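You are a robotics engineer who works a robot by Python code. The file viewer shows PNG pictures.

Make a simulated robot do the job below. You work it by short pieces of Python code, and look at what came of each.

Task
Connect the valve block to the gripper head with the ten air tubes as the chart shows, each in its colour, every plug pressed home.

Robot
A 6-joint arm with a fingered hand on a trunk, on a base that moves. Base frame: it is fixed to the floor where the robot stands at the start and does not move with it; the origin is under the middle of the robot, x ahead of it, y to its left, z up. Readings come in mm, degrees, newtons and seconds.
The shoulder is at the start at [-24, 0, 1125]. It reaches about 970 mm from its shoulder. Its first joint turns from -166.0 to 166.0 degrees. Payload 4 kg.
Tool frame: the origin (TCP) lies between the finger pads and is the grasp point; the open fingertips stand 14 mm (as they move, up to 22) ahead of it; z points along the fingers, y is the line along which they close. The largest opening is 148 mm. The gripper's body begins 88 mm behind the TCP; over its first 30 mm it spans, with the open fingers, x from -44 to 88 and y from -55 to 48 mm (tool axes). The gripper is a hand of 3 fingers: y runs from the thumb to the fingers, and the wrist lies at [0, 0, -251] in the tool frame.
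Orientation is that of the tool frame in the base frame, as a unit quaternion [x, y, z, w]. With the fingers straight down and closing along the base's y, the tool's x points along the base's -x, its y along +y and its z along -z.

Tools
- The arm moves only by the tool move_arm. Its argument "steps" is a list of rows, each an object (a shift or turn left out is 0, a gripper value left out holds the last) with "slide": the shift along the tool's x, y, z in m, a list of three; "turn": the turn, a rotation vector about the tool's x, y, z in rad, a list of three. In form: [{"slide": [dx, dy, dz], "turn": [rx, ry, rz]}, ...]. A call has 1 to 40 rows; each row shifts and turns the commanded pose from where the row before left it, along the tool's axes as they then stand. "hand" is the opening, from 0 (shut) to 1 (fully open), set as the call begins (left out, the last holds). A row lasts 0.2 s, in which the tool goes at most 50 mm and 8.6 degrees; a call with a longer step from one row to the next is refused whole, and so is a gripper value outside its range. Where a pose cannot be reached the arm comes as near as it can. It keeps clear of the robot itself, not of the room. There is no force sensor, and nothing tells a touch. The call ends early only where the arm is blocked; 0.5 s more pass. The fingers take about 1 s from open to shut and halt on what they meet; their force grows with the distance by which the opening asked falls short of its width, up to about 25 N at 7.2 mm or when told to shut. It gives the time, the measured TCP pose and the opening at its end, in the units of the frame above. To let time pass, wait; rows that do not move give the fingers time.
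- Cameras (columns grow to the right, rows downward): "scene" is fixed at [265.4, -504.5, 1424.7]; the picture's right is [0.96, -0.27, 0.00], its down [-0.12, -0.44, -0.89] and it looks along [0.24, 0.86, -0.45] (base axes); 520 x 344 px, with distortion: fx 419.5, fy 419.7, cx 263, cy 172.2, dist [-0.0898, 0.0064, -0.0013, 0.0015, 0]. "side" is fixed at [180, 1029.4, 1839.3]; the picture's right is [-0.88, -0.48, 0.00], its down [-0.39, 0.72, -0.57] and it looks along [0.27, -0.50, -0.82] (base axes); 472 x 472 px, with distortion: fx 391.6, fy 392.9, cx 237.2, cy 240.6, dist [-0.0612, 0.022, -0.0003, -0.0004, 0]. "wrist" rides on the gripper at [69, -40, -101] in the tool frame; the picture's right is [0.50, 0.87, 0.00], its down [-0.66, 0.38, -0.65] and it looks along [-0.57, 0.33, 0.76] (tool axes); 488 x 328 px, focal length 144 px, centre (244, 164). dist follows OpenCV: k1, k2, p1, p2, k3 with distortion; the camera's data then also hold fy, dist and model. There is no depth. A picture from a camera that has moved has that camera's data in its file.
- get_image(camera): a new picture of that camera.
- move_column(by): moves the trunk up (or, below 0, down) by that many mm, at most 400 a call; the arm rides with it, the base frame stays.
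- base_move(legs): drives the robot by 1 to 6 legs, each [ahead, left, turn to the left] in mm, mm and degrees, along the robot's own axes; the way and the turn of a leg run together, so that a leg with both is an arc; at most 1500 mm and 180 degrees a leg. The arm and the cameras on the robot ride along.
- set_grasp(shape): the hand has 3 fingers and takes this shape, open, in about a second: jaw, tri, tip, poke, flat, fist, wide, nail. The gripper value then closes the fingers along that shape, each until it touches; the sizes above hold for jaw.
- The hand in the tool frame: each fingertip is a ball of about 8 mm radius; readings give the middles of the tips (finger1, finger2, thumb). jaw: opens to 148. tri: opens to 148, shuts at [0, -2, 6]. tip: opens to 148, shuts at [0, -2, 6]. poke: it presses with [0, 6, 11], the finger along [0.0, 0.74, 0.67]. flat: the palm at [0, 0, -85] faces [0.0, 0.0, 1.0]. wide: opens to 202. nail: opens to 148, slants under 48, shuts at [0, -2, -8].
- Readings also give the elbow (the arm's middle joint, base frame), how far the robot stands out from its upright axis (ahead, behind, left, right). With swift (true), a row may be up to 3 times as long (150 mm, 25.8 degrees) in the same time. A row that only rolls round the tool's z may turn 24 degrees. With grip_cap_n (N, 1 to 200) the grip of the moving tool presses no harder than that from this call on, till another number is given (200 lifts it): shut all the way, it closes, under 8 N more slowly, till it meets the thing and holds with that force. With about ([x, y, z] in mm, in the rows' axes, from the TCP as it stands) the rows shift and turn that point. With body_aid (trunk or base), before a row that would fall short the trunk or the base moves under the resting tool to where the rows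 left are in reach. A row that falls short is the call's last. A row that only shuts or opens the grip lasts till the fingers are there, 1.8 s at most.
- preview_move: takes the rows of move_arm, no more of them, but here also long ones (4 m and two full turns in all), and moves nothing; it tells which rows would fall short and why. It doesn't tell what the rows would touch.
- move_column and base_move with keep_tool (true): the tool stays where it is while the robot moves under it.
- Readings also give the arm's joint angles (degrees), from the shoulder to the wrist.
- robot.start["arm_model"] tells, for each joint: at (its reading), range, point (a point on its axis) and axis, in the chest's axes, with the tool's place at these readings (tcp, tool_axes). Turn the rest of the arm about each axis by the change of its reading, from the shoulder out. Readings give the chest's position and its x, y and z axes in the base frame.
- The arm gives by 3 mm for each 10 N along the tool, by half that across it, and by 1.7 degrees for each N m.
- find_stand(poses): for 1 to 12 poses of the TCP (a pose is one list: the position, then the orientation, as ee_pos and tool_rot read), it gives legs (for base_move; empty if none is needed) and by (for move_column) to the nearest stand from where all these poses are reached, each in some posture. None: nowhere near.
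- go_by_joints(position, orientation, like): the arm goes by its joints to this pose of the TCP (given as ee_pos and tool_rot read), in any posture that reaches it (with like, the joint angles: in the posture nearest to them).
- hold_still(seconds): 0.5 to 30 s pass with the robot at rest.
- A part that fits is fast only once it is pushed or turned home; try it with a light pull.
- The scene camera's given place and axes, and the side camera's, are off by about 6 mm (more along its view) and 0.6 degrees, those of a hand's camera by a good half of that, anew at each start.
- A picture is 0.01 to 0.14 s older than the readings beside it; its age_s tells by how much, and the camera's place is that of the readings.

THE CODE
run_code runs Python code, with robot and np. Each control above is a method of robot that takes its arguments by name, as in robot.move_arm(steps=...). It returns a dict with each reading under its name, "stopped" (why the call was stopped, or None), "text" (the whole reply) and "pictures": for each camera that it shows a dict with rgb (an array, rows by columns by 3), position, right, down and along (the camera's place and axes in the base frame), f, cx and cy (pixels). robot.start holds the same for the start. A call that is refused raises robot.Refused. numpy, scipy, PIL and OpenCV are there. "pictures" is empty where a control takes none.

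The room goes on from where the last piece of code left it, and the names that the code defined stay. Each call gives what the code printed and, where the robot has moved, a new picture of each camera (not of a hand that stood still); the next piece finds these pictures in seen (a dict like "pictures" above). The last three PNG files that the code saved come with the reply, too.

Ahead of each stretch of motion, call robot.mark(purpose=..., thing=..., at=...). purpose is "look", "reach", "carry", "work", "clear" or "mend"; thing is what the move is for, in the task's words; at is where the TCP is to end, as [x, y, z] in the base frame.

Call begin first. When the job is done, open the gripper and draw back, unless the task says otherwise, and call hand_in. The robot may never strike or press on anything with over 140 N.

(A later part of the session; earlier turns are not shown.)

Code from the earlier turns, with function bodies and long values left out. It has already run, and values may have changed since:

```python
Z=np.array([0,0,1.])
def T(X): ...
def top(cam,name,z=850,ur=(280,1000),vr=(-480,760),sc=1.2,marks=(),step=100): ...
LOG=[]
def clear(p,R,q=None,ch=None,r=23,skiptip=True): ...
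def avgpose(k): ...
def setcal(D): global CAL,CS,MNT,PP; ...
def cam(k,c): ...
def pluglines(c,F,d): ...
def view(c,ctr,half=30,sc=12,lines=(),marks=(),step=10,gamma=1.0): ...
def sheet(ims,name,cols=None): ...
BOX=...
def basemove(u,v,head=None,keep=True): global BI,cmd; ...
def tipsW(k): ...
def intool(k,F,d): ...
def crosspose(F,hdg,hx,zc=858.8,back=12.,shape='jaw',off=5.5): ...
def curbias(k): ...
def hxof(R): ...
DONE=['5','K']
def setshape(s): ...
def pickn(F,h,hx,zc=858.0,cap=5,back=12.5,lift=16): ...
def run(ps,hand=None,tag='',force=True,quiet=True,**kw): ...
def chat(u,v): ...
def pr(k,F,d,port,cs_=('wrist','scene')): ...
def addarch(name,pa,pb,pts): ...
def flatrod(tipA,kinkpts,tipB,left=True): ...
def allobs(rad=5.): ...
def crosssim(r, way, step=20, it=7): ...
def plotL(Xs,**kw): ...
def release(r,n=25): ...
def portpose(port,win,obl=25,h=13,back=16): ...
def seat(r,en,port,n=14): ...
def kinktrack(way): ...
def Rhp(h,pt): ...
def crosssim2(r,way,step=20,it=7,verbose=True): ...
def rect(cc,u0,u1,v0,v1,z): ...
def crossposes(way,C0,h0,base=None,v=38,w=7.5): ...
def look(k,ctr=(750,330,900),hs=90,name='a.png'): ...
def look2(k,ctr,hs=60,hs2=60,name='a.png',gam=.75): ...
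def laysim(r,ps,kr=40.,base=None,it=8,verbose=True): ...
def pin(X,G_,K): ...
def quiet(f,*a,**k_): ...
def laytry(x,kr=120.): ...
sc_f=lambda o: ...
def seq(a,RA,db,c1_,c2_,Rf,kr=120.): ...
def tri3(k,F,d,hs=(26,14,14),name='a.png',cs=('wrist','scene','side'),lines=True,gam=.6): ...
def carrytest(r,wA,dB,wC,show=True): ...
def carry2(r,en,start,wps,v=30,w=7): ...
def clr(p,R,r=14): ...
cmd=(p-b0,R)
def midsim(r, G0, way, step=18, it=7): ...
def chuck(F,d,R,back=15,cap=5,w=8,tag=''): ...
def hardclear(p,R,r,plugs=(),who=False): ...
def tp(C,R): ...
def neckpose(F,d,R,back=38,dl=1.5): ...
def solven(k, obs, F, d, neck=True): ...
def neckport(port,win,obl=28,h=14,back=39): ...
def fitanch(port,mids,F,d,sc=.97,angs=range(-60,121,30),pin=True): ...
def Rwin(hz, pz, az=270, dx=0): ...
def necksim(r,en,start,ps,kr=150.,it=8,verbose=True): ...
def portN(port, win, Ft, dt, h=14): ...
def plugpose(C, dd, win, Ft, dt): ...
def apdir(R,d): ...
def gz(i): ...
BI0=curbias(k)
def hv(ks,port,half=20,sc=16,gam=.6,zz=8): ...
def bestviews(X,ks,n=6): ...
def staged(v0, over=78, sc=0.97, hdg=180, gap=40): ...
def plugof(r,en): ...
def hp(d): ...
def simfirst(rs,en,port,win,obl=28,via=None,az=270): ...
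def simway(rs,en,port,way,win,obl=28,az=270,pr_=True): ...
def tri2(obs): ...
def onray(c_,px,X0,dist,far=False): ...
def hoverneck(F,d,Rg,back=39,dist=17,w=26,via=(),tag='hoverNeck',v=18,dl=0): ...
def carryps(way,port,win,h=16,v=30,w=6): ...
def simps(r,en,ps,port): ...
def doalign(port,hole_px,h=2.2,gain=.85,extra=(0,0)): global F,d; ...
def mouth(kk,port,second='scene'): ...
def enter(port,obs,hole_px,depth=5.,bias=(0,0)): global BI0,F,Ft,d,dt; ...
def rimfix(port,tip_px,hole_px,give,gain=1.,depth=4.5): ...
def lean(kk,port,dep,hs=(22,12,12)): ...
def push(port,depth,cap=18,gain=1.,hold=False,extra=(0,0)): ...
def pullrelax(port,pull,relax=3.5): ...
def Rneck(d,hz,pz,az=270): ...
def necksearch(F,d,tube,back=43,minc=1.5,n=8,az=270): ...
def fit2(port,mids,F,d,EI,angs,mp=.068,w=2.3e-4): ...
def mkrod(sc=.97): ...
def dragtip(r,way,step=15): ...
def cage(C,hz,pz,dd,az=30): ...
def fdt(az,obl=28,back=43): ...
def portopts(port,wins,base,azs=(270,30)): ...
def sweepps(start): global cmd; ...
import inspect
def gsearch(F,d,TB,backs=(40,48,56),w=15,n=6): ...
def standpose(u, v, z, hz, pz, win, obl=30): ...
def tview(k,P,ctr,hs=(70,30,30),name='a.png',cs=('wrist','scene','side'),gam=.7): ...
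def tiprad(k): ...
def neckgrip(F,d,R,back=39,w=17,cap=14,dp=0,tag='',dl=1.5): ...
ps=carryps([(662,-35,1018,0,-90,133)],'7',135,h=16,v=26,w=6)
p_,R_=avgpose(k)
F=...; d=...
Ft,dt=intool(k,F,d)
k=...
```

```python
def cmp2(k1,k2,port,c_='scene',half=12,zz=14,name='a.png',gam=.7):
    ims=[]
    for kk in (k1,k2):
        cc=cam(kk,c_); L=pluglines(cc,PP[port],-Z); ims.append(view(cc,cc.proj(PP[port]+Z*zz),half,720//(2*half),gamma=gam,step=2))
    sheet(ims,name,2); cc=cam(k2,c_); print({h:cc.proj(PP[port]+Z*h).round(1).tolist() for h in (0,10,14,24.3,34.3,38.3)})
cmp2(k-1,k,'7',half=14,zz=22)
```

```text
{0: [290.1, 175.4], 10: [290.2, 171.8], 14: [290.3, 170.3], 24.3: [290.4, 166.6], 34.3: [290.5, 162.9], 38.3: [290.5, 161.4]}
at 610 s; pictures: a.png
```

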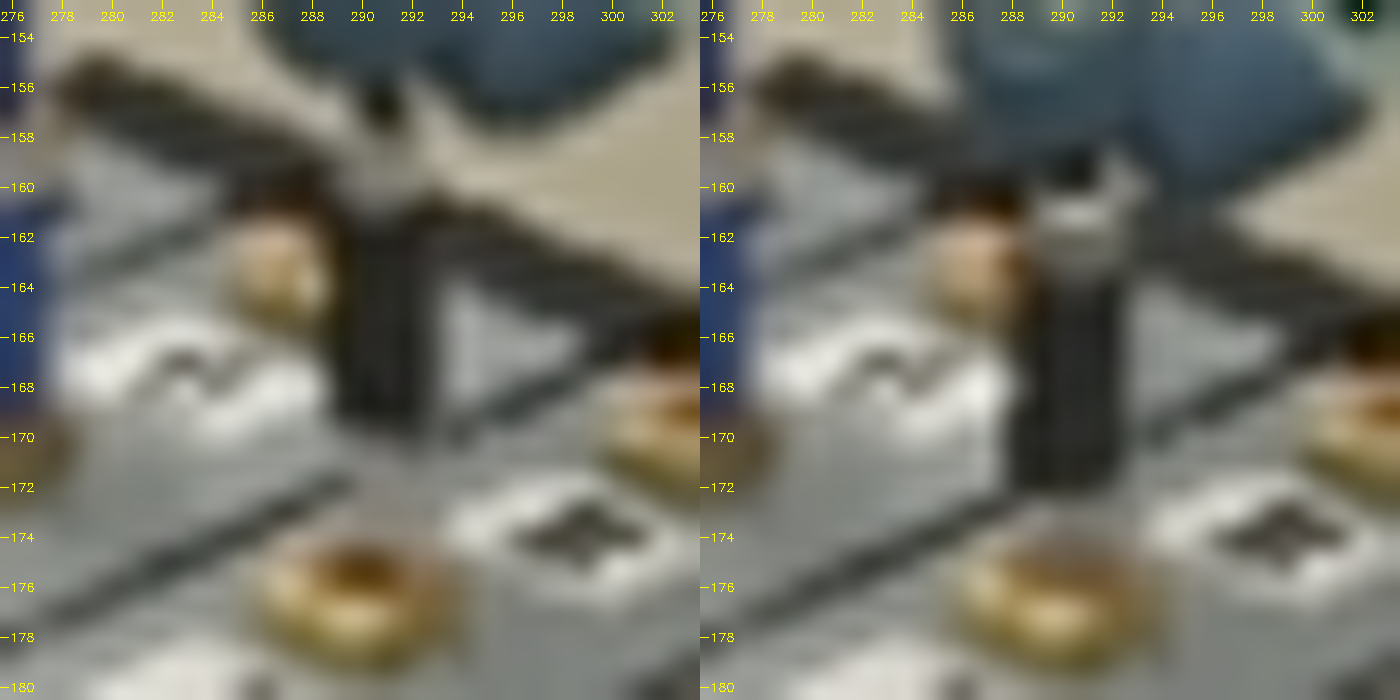

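```python
k=push('7',13); cmp2(k-1,k,'7',half=14,zz=18,name='b.png')
```

```text
t=611.4 stop: None TCP(uvz) [ 689.15   40.64 1004.7 ] err(uvz) [5.1  1.38 2.55] rot [ 0.18 -0.19 -0.19] w 0.1 [[7.0, 3.5, 5.8], [-8.7, 4.9, 7.5], [-0.1, -8.1, 7.5]] q [ -10.   50.   51.   18.   91. -115.]
give [0.4 0.8 5.1] [[7.0, 3.5, 5.8], [-8.7, 4.9, 7.5], [-0.1, -8.1, 7.5]] tips [ 1.1  0.2 48.5]
{0: [290.1, 175.4], 10: [290.2, 171.8], 14: [290.3, 170.3], 24.3: [290.4, 166.6], 34.3: [290.5, 162.9], 38.3: [290.5, 161.4]}
at 611 s; pictures: scene, wrist, side, a.png, b.png
```

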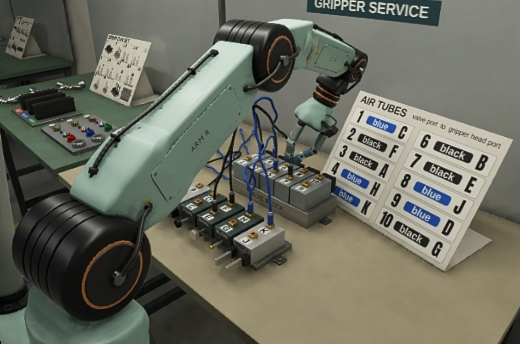

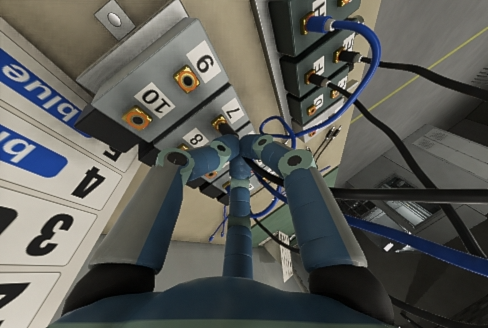

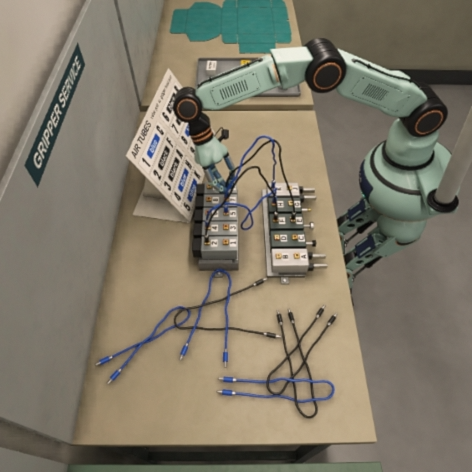

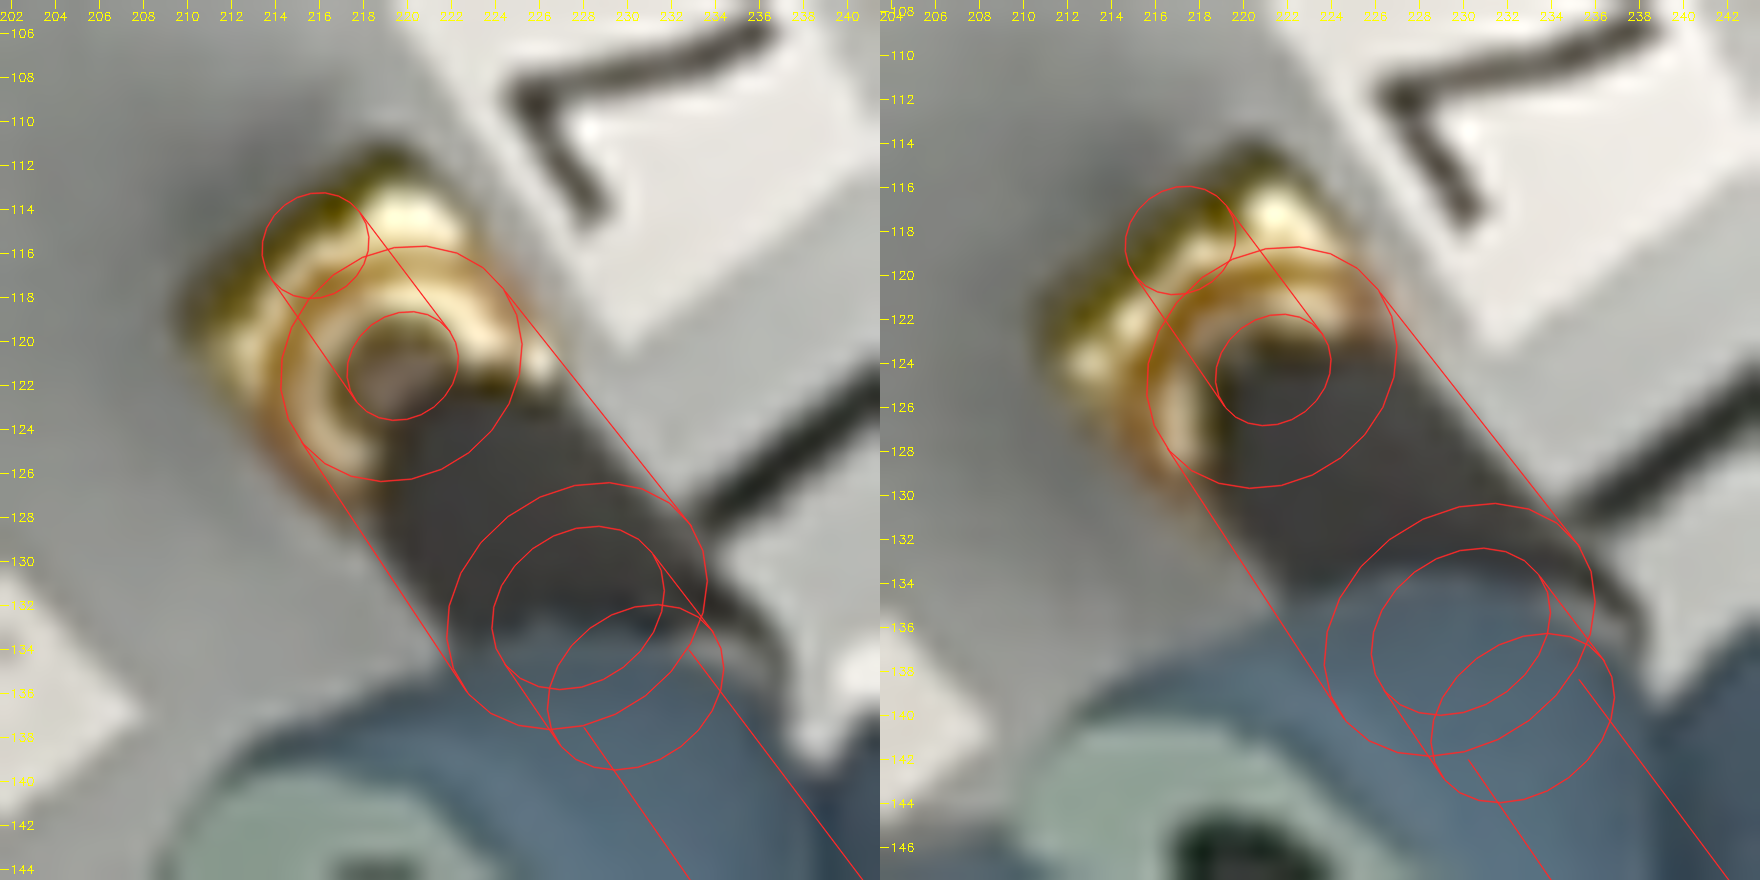

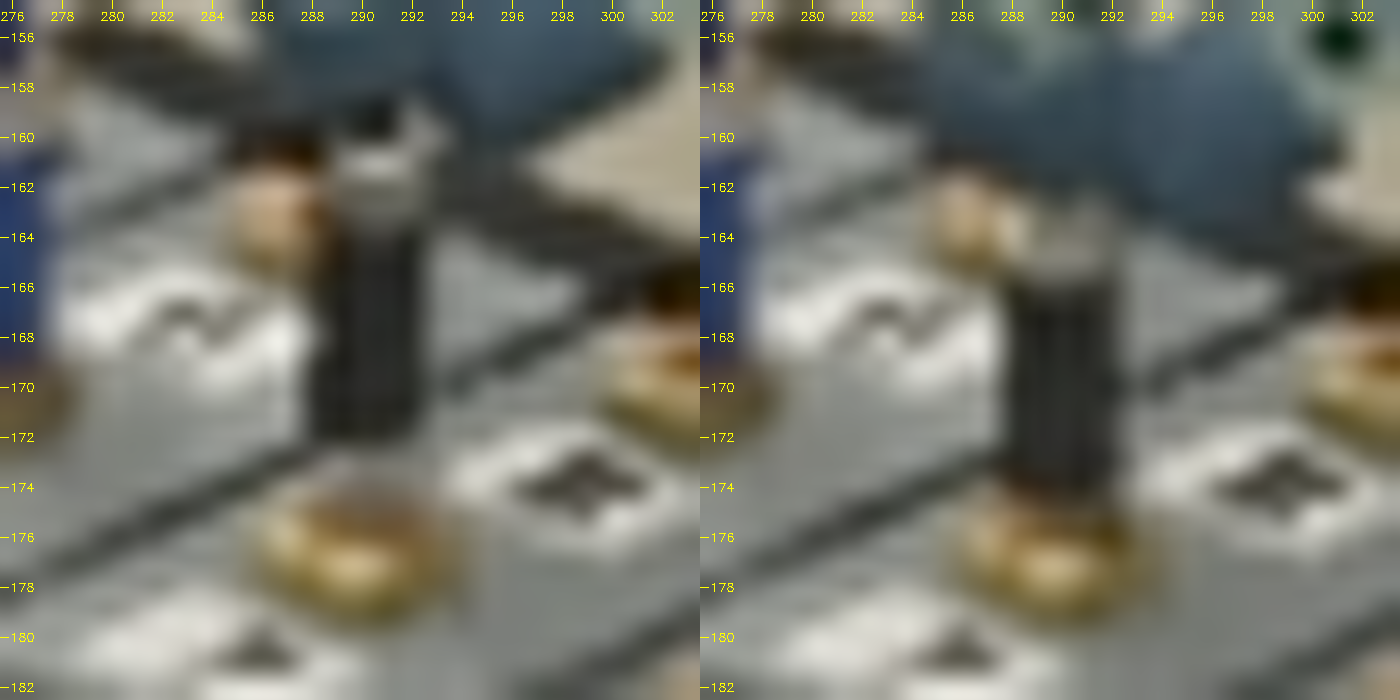

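```python
k=push('7',11,hold=True); cmp2(k-1,k,'7',half=14,zz=18,name='b.png')
```

```text
t=612.9 stop: None TCP(uvz) [688.55  41.21 994.5 ] err(uvz) [5.57 2.11 3.35] rot [ 0.29 -0.3  -0.22] w 0.1 [[6.0, 3.9, 5.7], [-8.4, 6.1, 7.6], [0.3, -6.9, 6.2]] q [ -10.   50.   52.   19.   89. -115.]
give [1.2 0.4 7. ] [[6.0, 3.9, 5.7], [-8.4, 6.1, 7.6], [0.3, -6.9, 6.2]] tips [ 0.6  0.3 40.1]
{0: [290.1, 175.4], 10: [290.2, 171.8], 14: [290.3, 170.3], 24.3: [290.4, 166.6], 34.3: [290.5, 162.9], 38.3: [290.5, 161.4]}
at 613 s; pictures: scene, wrist, side, a.png, b.png
```

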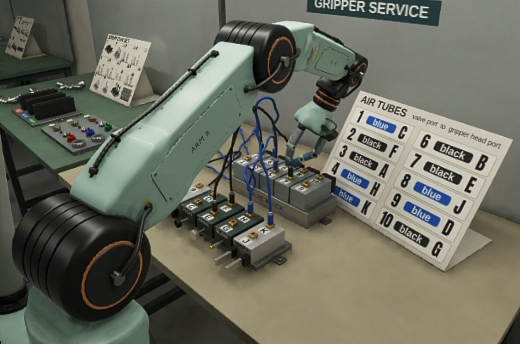

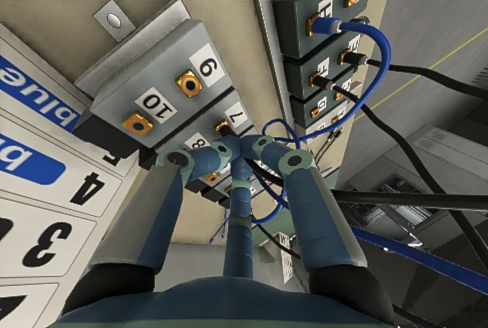

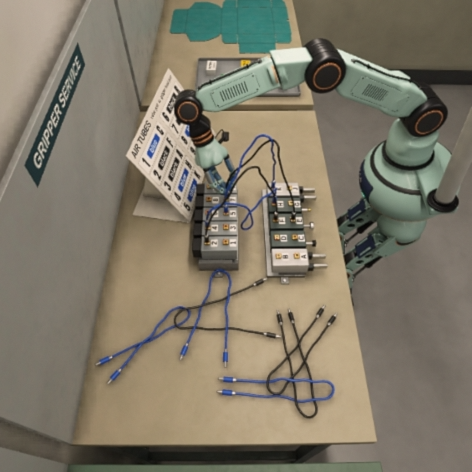

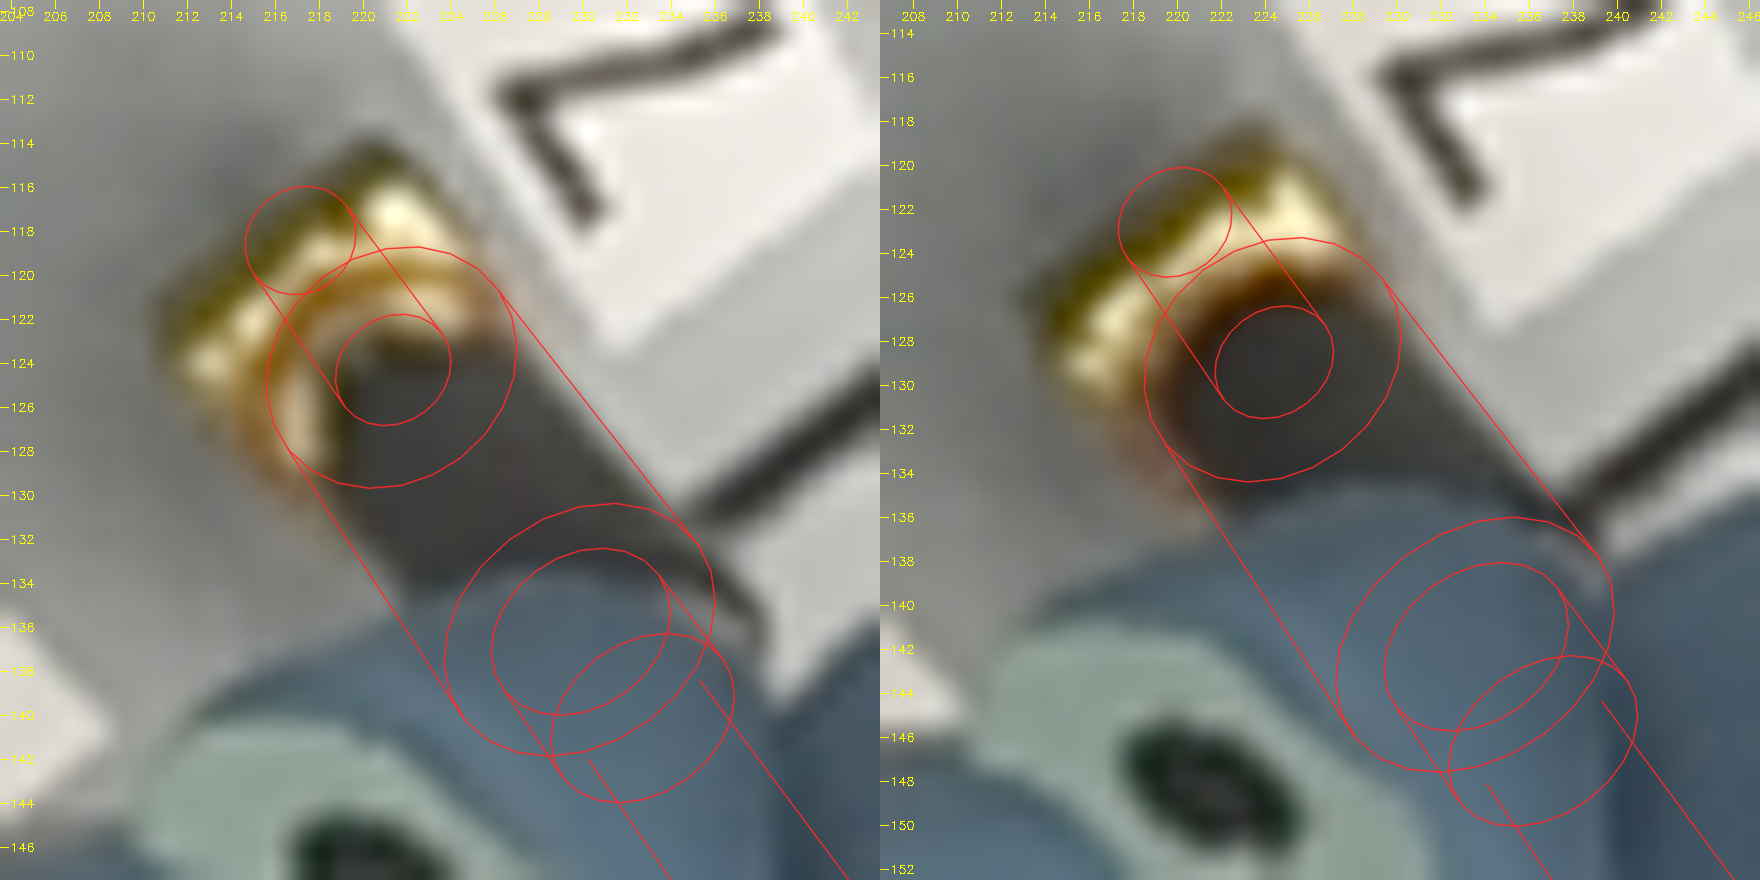

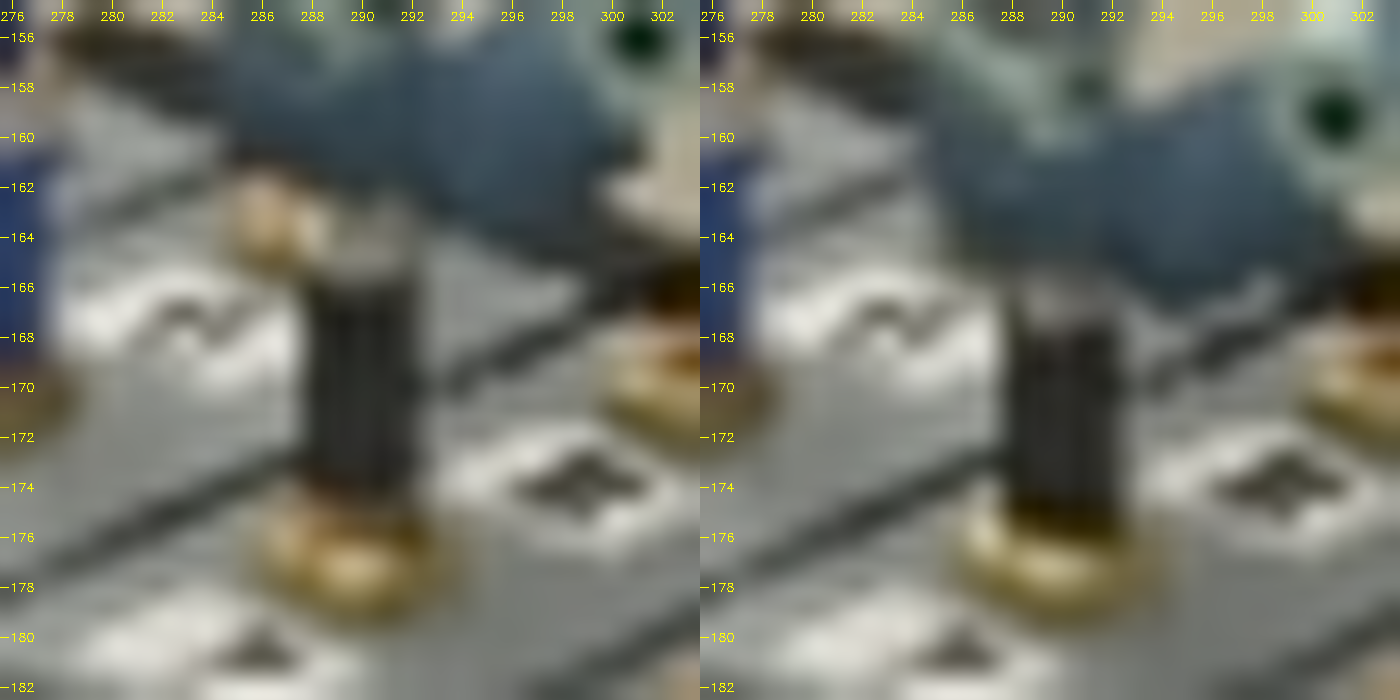

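```python
k=push('7',4,hold=True,gain=.5)
for kk in (271,272,273): print(kk,LOG[kk]['tag'],(T(tipsW(kk).mean(0))-T(PP['E'])).round(1))
hv([273],'E',sc=22); import shutil; shutil.copy('a.png','b.png'); hv([k-1,k],'7',sc=22)
```

```text
t=613.6 stop: None TCP(uvz) [689.11  40.78 993.6 ] err(uvz) [6.41 1.83 6.45] rot [ 0.29 -0.3  -0.22] w 0.1 [[6.0, 3.9, 5.7], [-7.4, 6.5, 7.5], [0.3, -5.7, 6.6]] q [ -10.   50.   52.   19.   89. -116.]
give [ 0.9 -0.2  9.7] [[6.0, 3.9, 5.7], [-7.4, 6.5, 7.5], [0.3, -5.7, 6.6]] tips [-0.5 -0.2 39. ]
271 pushE [-4.  -3.5 44.9]
272 pushE [-0.8  0.6 39.4]
273 pushE [-0.1  0.1 38. ]
at 614 s; pictures: scene, wrist, side, b.png, a.png
```

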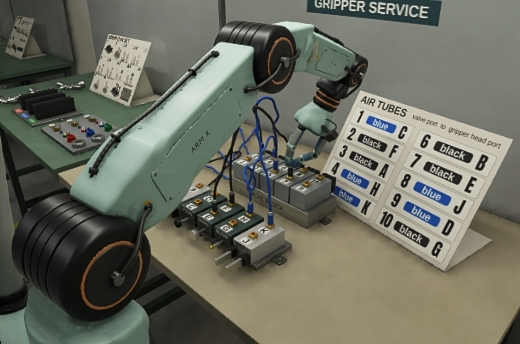

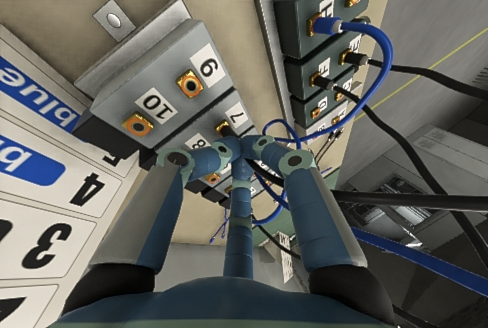

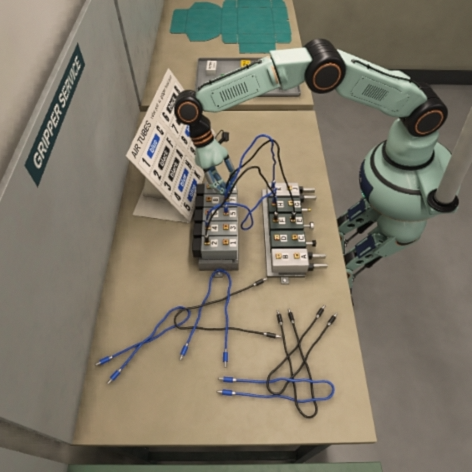

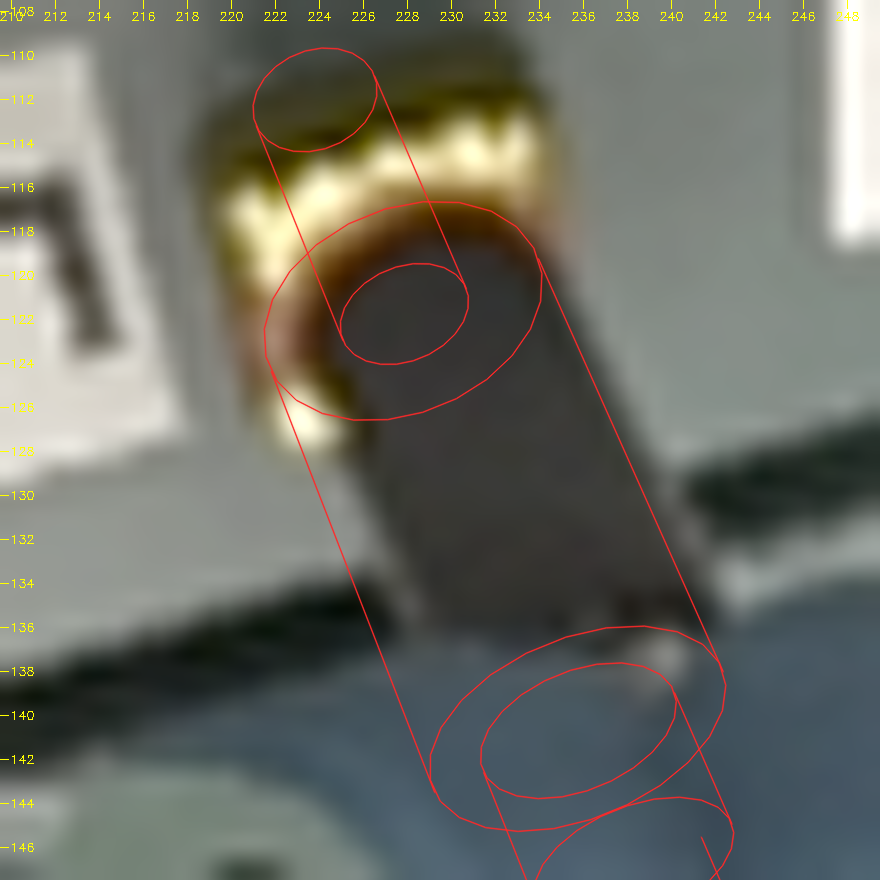

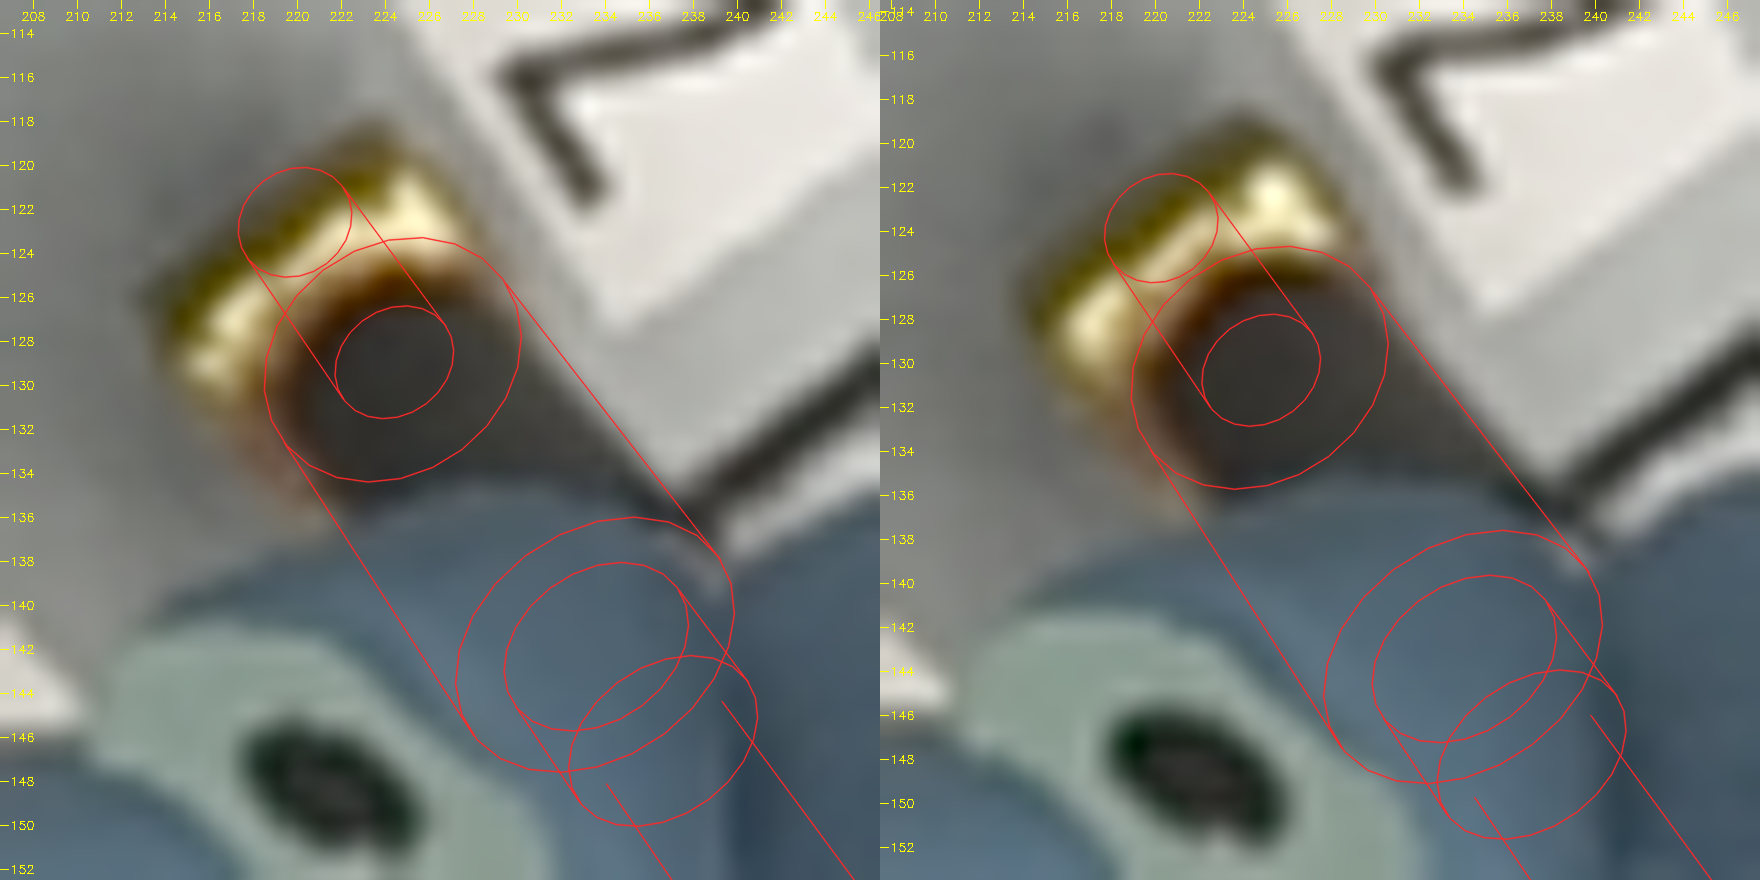

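```python
k=pullrelax('7',15.5)
```

```text
t=614.7 stop: None TCP(uvz) [ 688.73   41.11 1000.4 ] err(uvz) [ 6.03  2.16 -2.25] rot [ 0.07 -0.19 -0.17] w 0.1 [[7.0, 3.0, 6.5], [-7.2, 5.5, 7.4], [-0.4, -7.3, 6.0]] q [ -10.   49.   52.   18.   90. -115.]
pull give [1.  0.6 1. ]
t=615.4 stop: None TCP(uvz) [688.79  40.61 999.  ] err(uvz) [ 6.09  1.66 -0.15] rot [ 0.07 -0.19 -0.17] w 0.1 [[5.4, 3.5, 6.2], [-7.2, 5.5, 7.4], [-0.4, -7.3, 6.0]] q [ -10.   50.   52.   18.   90. -115.]
give [1.  0.3 3.1]
at 615 s; pictures: scene, wrist, side, a.png
```

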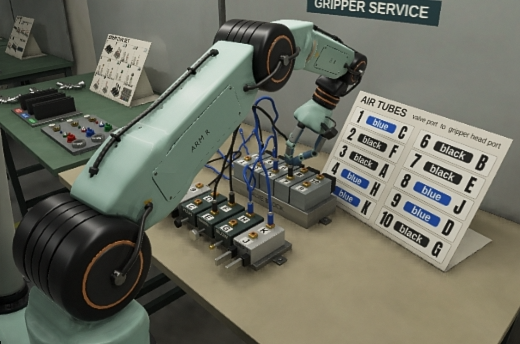

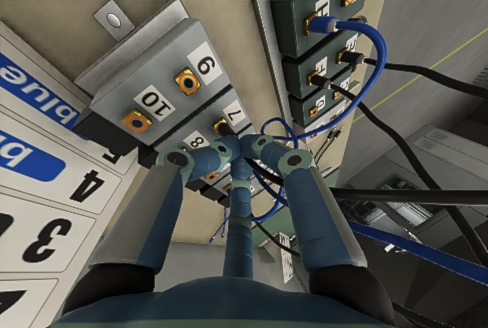

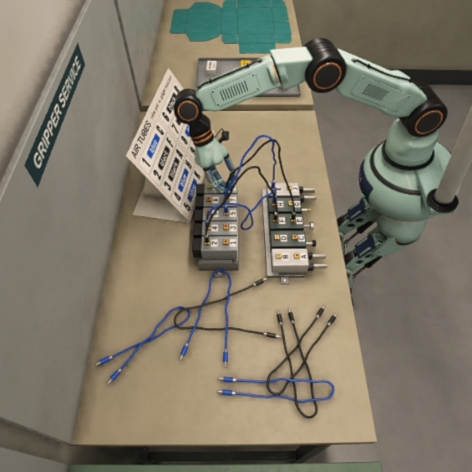

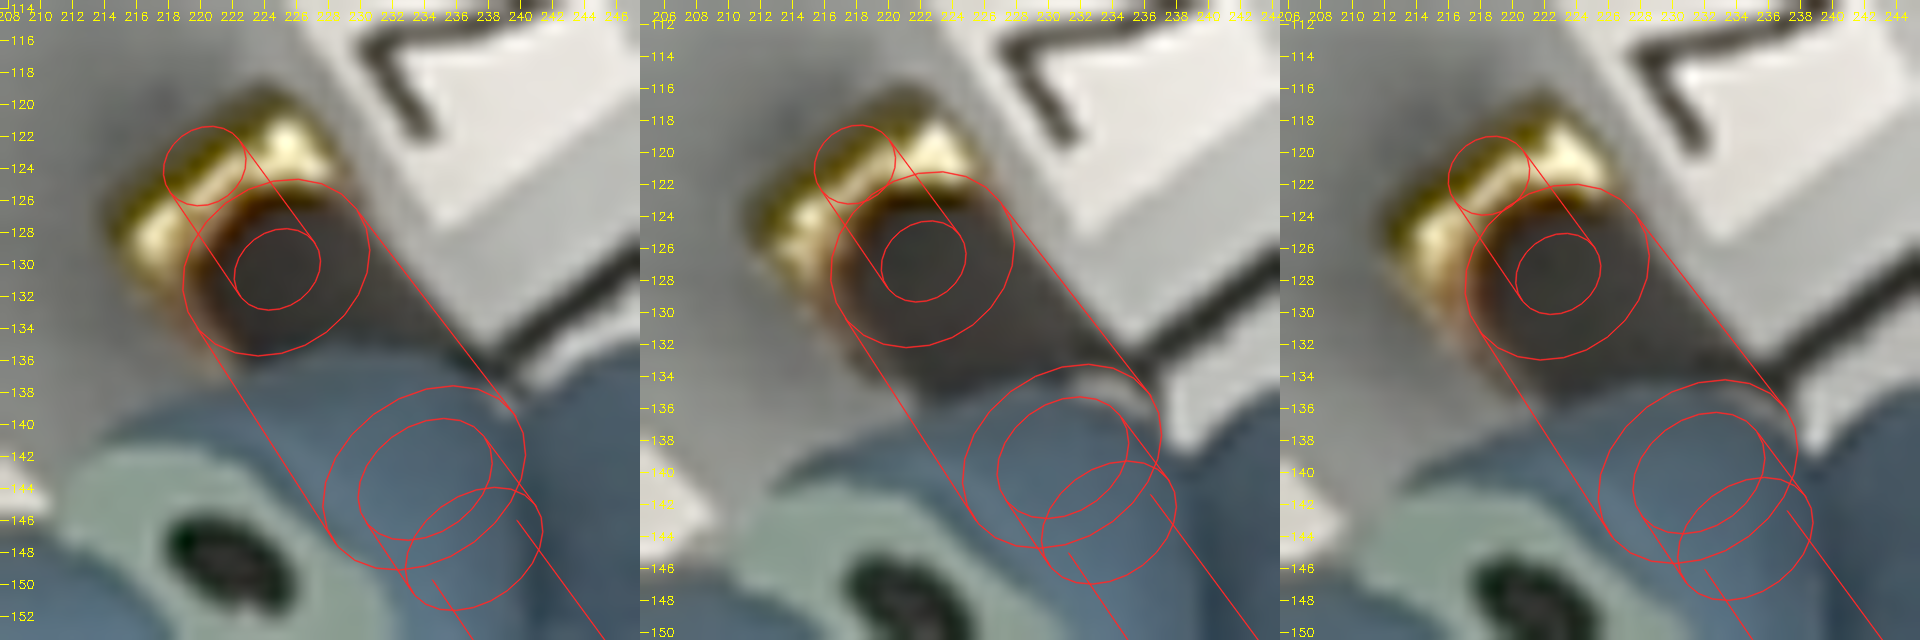

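```python
k1=k; p,R=cmd; k=run([(p+Z*t,R) for t in (4,7,8)],tag='pull7b'); print('give',T(curbias(k)-BI0).round(1),(T(tipsW(k).mean(0))-T(PP['7'])).round(1)); hv([k1,k],'7',sc=22)
```

```text
t=616.0 stop: None TCP(uvz) [ 689.59   41.42 1000.9 ] err(uvz) [ 6.89  2.48 -6.25] rot [ 0.07 -0.19 -0.17] w 0.1 [[7.4, 3.0, 6.1], [-7.2, 5.5, 7.4], [-0.4, -7.3, 6.0]] q [ -10.   49.   51.   18.   90. -115.]
give [ 1.1  0.6 -2.3] [ 0.  -0.6 46.6]
at 616 s; pictures: scene, wrist, side, a.png
```

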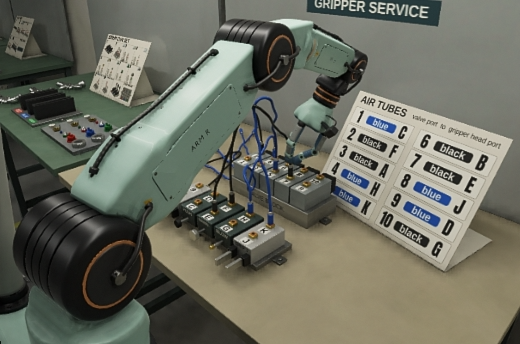

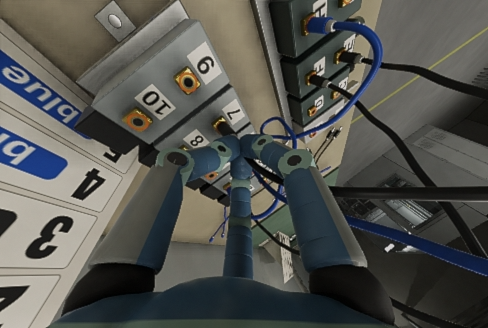

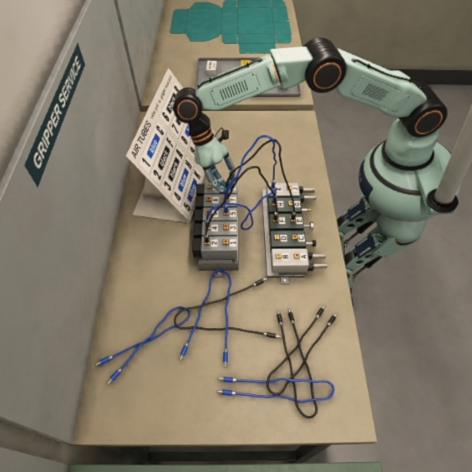

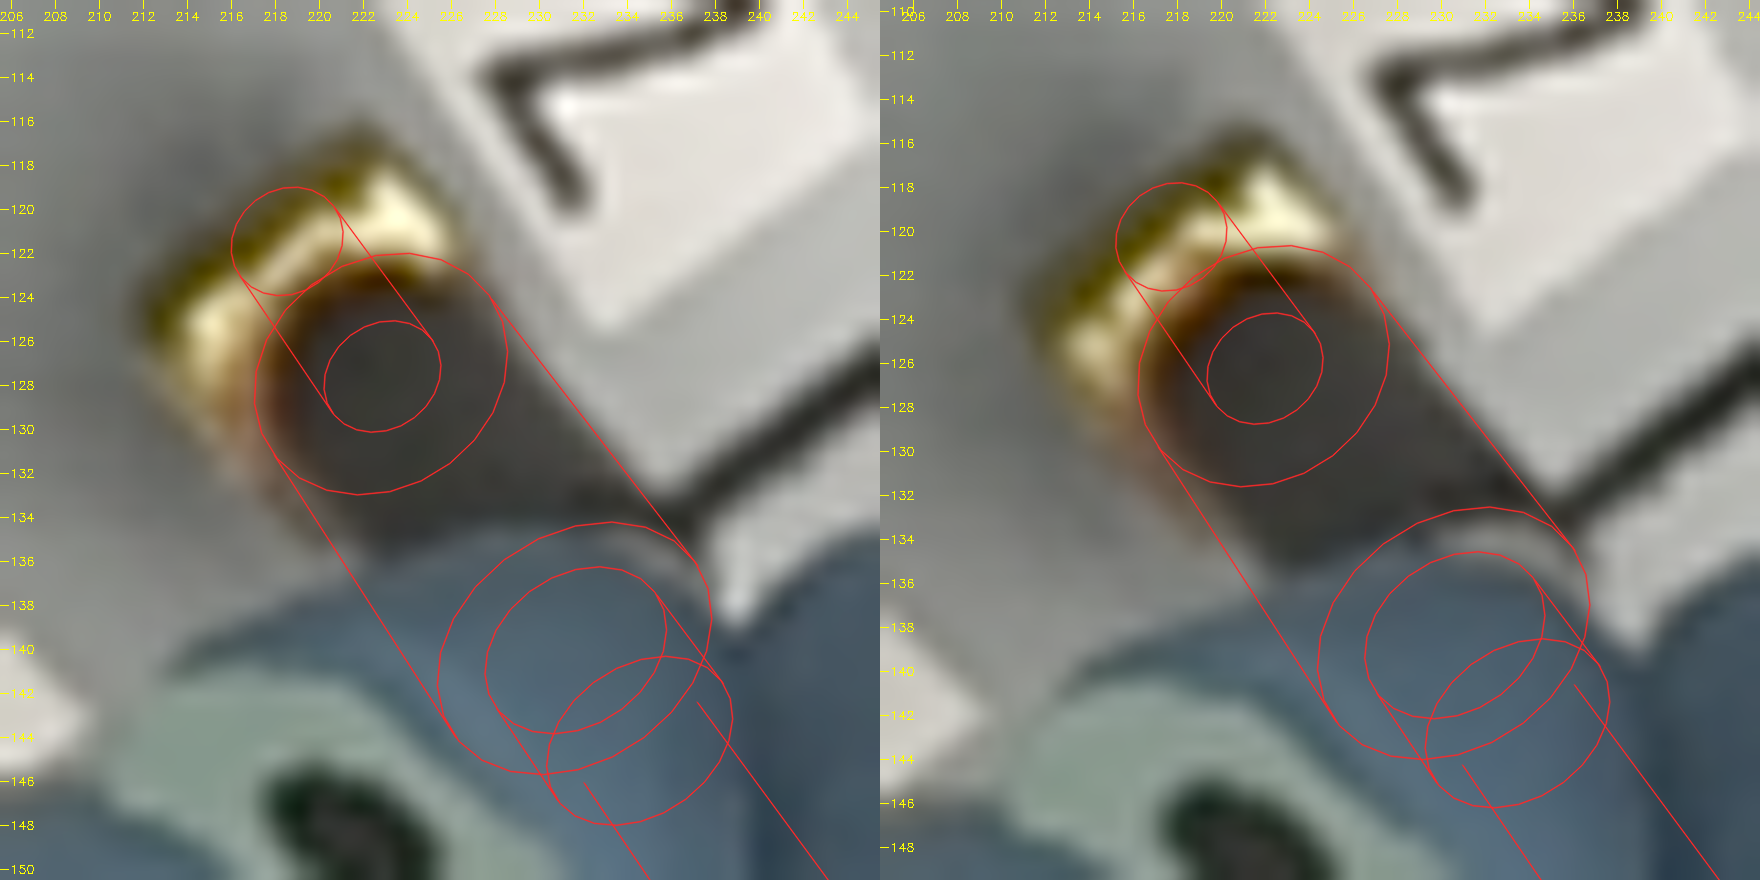

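```python
DONE.append('7')
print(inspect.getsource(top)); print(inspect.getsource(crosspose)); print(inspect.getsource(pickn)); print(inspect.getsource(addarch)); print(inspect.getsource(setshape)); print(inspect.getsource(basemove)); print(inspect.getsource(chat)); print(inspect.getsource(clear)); print(BOX)
top(cam(k,'side'),'a.png',z=853,ur=(320,1050),vr=(180,720),sc=2.2,step=50)
for kk in range(250,268): print(kk,LOG[kk]['tag'],T(avgpose(kk)[0]).round(),hp(avgpose(kk)[1][:,2]),round(hxof(avgpose(kk)[1])),LOG[kk]['r']['grip_width'],LOG[kk]['r']['time'])
```

```text
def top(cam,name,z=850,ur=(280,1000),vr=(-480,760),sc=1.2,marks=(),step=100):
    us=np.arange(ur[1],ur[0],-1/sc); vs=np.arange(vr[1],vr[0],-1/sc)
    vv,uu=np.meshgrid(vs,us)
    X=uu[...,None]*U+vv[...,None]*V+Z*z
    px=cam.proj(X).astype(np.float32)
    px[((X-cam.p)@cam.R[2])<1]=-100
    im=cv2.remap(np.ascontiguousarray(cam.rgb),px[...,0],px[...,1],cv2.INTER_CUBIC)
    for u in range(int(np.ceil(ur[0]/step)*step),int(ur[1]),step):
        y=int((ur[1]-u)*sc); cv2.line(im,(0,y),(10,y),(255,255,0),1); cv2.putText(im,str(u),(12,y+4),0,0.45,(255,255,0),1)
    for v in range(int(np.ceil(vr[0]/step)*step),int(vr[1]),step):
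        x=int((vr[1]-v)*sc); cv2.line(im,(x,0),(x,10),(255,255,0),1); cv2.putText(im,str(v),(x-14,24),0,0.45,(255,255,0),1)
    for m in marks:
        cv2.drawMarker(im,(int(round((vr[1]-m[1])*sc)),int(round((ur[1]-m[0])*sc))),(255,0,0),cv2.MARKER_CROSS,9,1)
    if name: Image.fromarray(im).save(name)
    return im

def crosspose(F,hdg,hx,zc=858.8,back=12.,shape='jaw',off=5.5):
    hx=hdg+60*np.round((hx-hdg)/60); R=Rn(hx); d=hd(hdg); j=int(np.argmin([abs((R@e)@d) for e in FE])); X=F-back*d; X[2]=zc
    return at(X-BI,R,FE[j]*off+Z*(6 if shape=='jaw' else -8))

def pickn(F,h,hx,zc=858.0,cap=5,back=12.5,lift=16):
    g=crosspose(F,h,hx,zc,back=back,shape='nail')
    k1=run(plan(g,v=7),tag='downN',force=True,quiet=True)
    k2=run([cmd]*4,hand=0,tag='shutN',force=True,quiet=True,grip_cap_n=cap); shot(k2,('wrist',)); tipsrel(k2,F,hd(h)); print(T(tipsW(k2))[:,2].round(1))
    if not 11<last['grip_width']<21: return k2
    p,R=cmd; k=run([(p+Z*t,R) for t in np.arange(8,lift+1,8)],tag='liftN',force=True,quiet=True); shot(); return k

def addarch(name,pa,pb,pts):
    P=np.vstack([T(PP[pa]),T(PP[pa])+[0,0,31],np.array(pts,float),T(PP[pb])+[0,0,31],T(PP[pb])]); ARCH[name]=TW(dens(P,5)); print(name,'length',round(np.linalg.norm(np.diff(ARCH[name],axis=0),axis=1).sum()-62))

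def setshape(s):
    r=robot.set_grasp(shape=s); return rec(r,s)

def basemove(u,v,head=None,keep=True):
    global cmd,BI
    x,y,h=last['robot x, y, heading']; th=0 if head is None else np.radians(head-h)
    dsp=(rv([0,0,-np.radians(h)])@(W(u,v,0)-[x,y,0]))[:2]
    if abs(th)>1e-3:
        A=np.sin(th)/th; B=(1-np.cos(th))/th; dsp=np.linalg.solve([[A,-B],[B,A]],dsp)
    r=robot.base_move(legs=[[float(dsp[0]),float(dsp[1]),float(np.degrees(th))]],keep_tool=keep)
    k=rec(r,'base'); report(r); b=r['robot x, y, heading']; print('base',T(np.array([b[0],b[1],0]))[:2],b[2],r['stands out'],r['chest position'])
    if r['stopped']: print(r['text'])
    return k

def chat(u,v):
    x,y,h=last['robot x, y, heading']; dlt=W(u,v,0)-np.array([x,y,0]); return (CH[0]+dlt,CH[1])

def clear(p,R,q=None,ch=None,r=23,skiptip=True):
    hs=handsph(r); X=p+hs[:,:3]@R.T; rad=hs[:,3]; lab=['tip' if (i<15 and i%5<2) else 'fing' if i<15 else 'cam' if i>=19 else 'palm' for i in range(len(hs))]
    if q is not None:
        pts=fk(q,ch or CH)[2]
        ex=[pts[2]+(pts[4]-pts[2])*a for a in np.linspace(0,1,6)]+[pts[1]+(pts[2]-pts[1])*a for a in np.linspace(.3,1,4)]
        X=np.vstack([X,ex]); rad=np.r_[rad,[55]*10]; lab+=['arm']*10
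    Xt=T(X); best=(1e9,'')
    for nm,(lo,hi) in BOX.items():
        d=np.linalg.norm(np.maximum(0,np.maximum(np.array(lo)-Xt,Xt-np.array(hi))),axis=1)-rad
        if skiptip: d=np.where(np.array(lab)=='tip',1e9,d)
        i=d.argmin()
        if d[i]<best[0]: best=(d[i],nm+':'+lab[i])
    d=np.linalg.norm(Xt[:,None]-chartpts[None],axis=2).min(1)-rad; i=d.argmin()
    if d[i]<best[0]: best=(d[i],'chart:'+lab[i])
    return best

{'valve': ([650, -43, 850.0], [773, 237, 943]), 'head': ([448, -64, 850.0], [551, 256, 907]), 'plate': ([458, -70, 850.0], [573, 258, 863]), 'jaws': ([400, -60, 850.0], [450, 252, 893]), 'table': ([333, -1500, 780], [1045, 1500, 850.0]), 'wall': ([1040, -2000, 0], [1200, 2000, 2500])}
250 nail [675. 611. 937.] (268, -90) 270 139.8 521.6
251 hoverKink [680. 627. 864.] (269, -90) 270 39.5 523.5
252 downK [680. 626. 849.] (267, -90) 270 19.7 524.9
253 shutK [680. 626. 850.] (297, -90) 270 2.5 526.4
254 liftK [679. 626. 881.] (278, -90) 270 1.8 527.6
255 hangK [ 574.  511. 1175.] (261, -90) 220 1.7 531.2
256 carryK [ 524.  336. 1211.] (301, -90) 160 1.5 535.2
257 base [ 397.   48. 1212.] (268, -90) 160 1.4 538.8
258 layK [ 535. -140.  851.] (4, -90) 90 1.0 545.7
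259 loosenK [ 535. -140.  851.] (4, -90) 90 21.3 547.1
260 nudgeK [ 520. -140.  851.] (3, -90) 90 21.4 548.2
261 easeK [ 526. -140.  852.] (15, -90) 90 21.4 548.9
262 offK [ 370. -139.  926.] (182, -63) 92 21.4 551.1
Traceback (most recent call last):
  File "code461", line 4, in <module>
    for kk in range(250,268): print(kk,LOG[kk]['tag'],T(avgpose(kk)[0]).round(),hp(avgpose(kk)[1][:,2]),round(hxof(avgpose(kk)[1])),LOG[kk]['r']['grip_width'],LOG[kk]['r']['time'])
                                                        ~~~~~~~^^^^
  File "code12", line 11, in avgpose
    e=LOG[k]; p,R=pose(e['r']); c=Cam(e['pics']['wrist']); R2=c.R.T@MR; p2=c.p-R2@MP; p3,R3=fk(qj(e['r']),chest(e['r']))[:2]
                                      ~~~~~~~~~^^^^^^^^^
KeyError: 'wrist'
at 616 s; pictures: a.png
```

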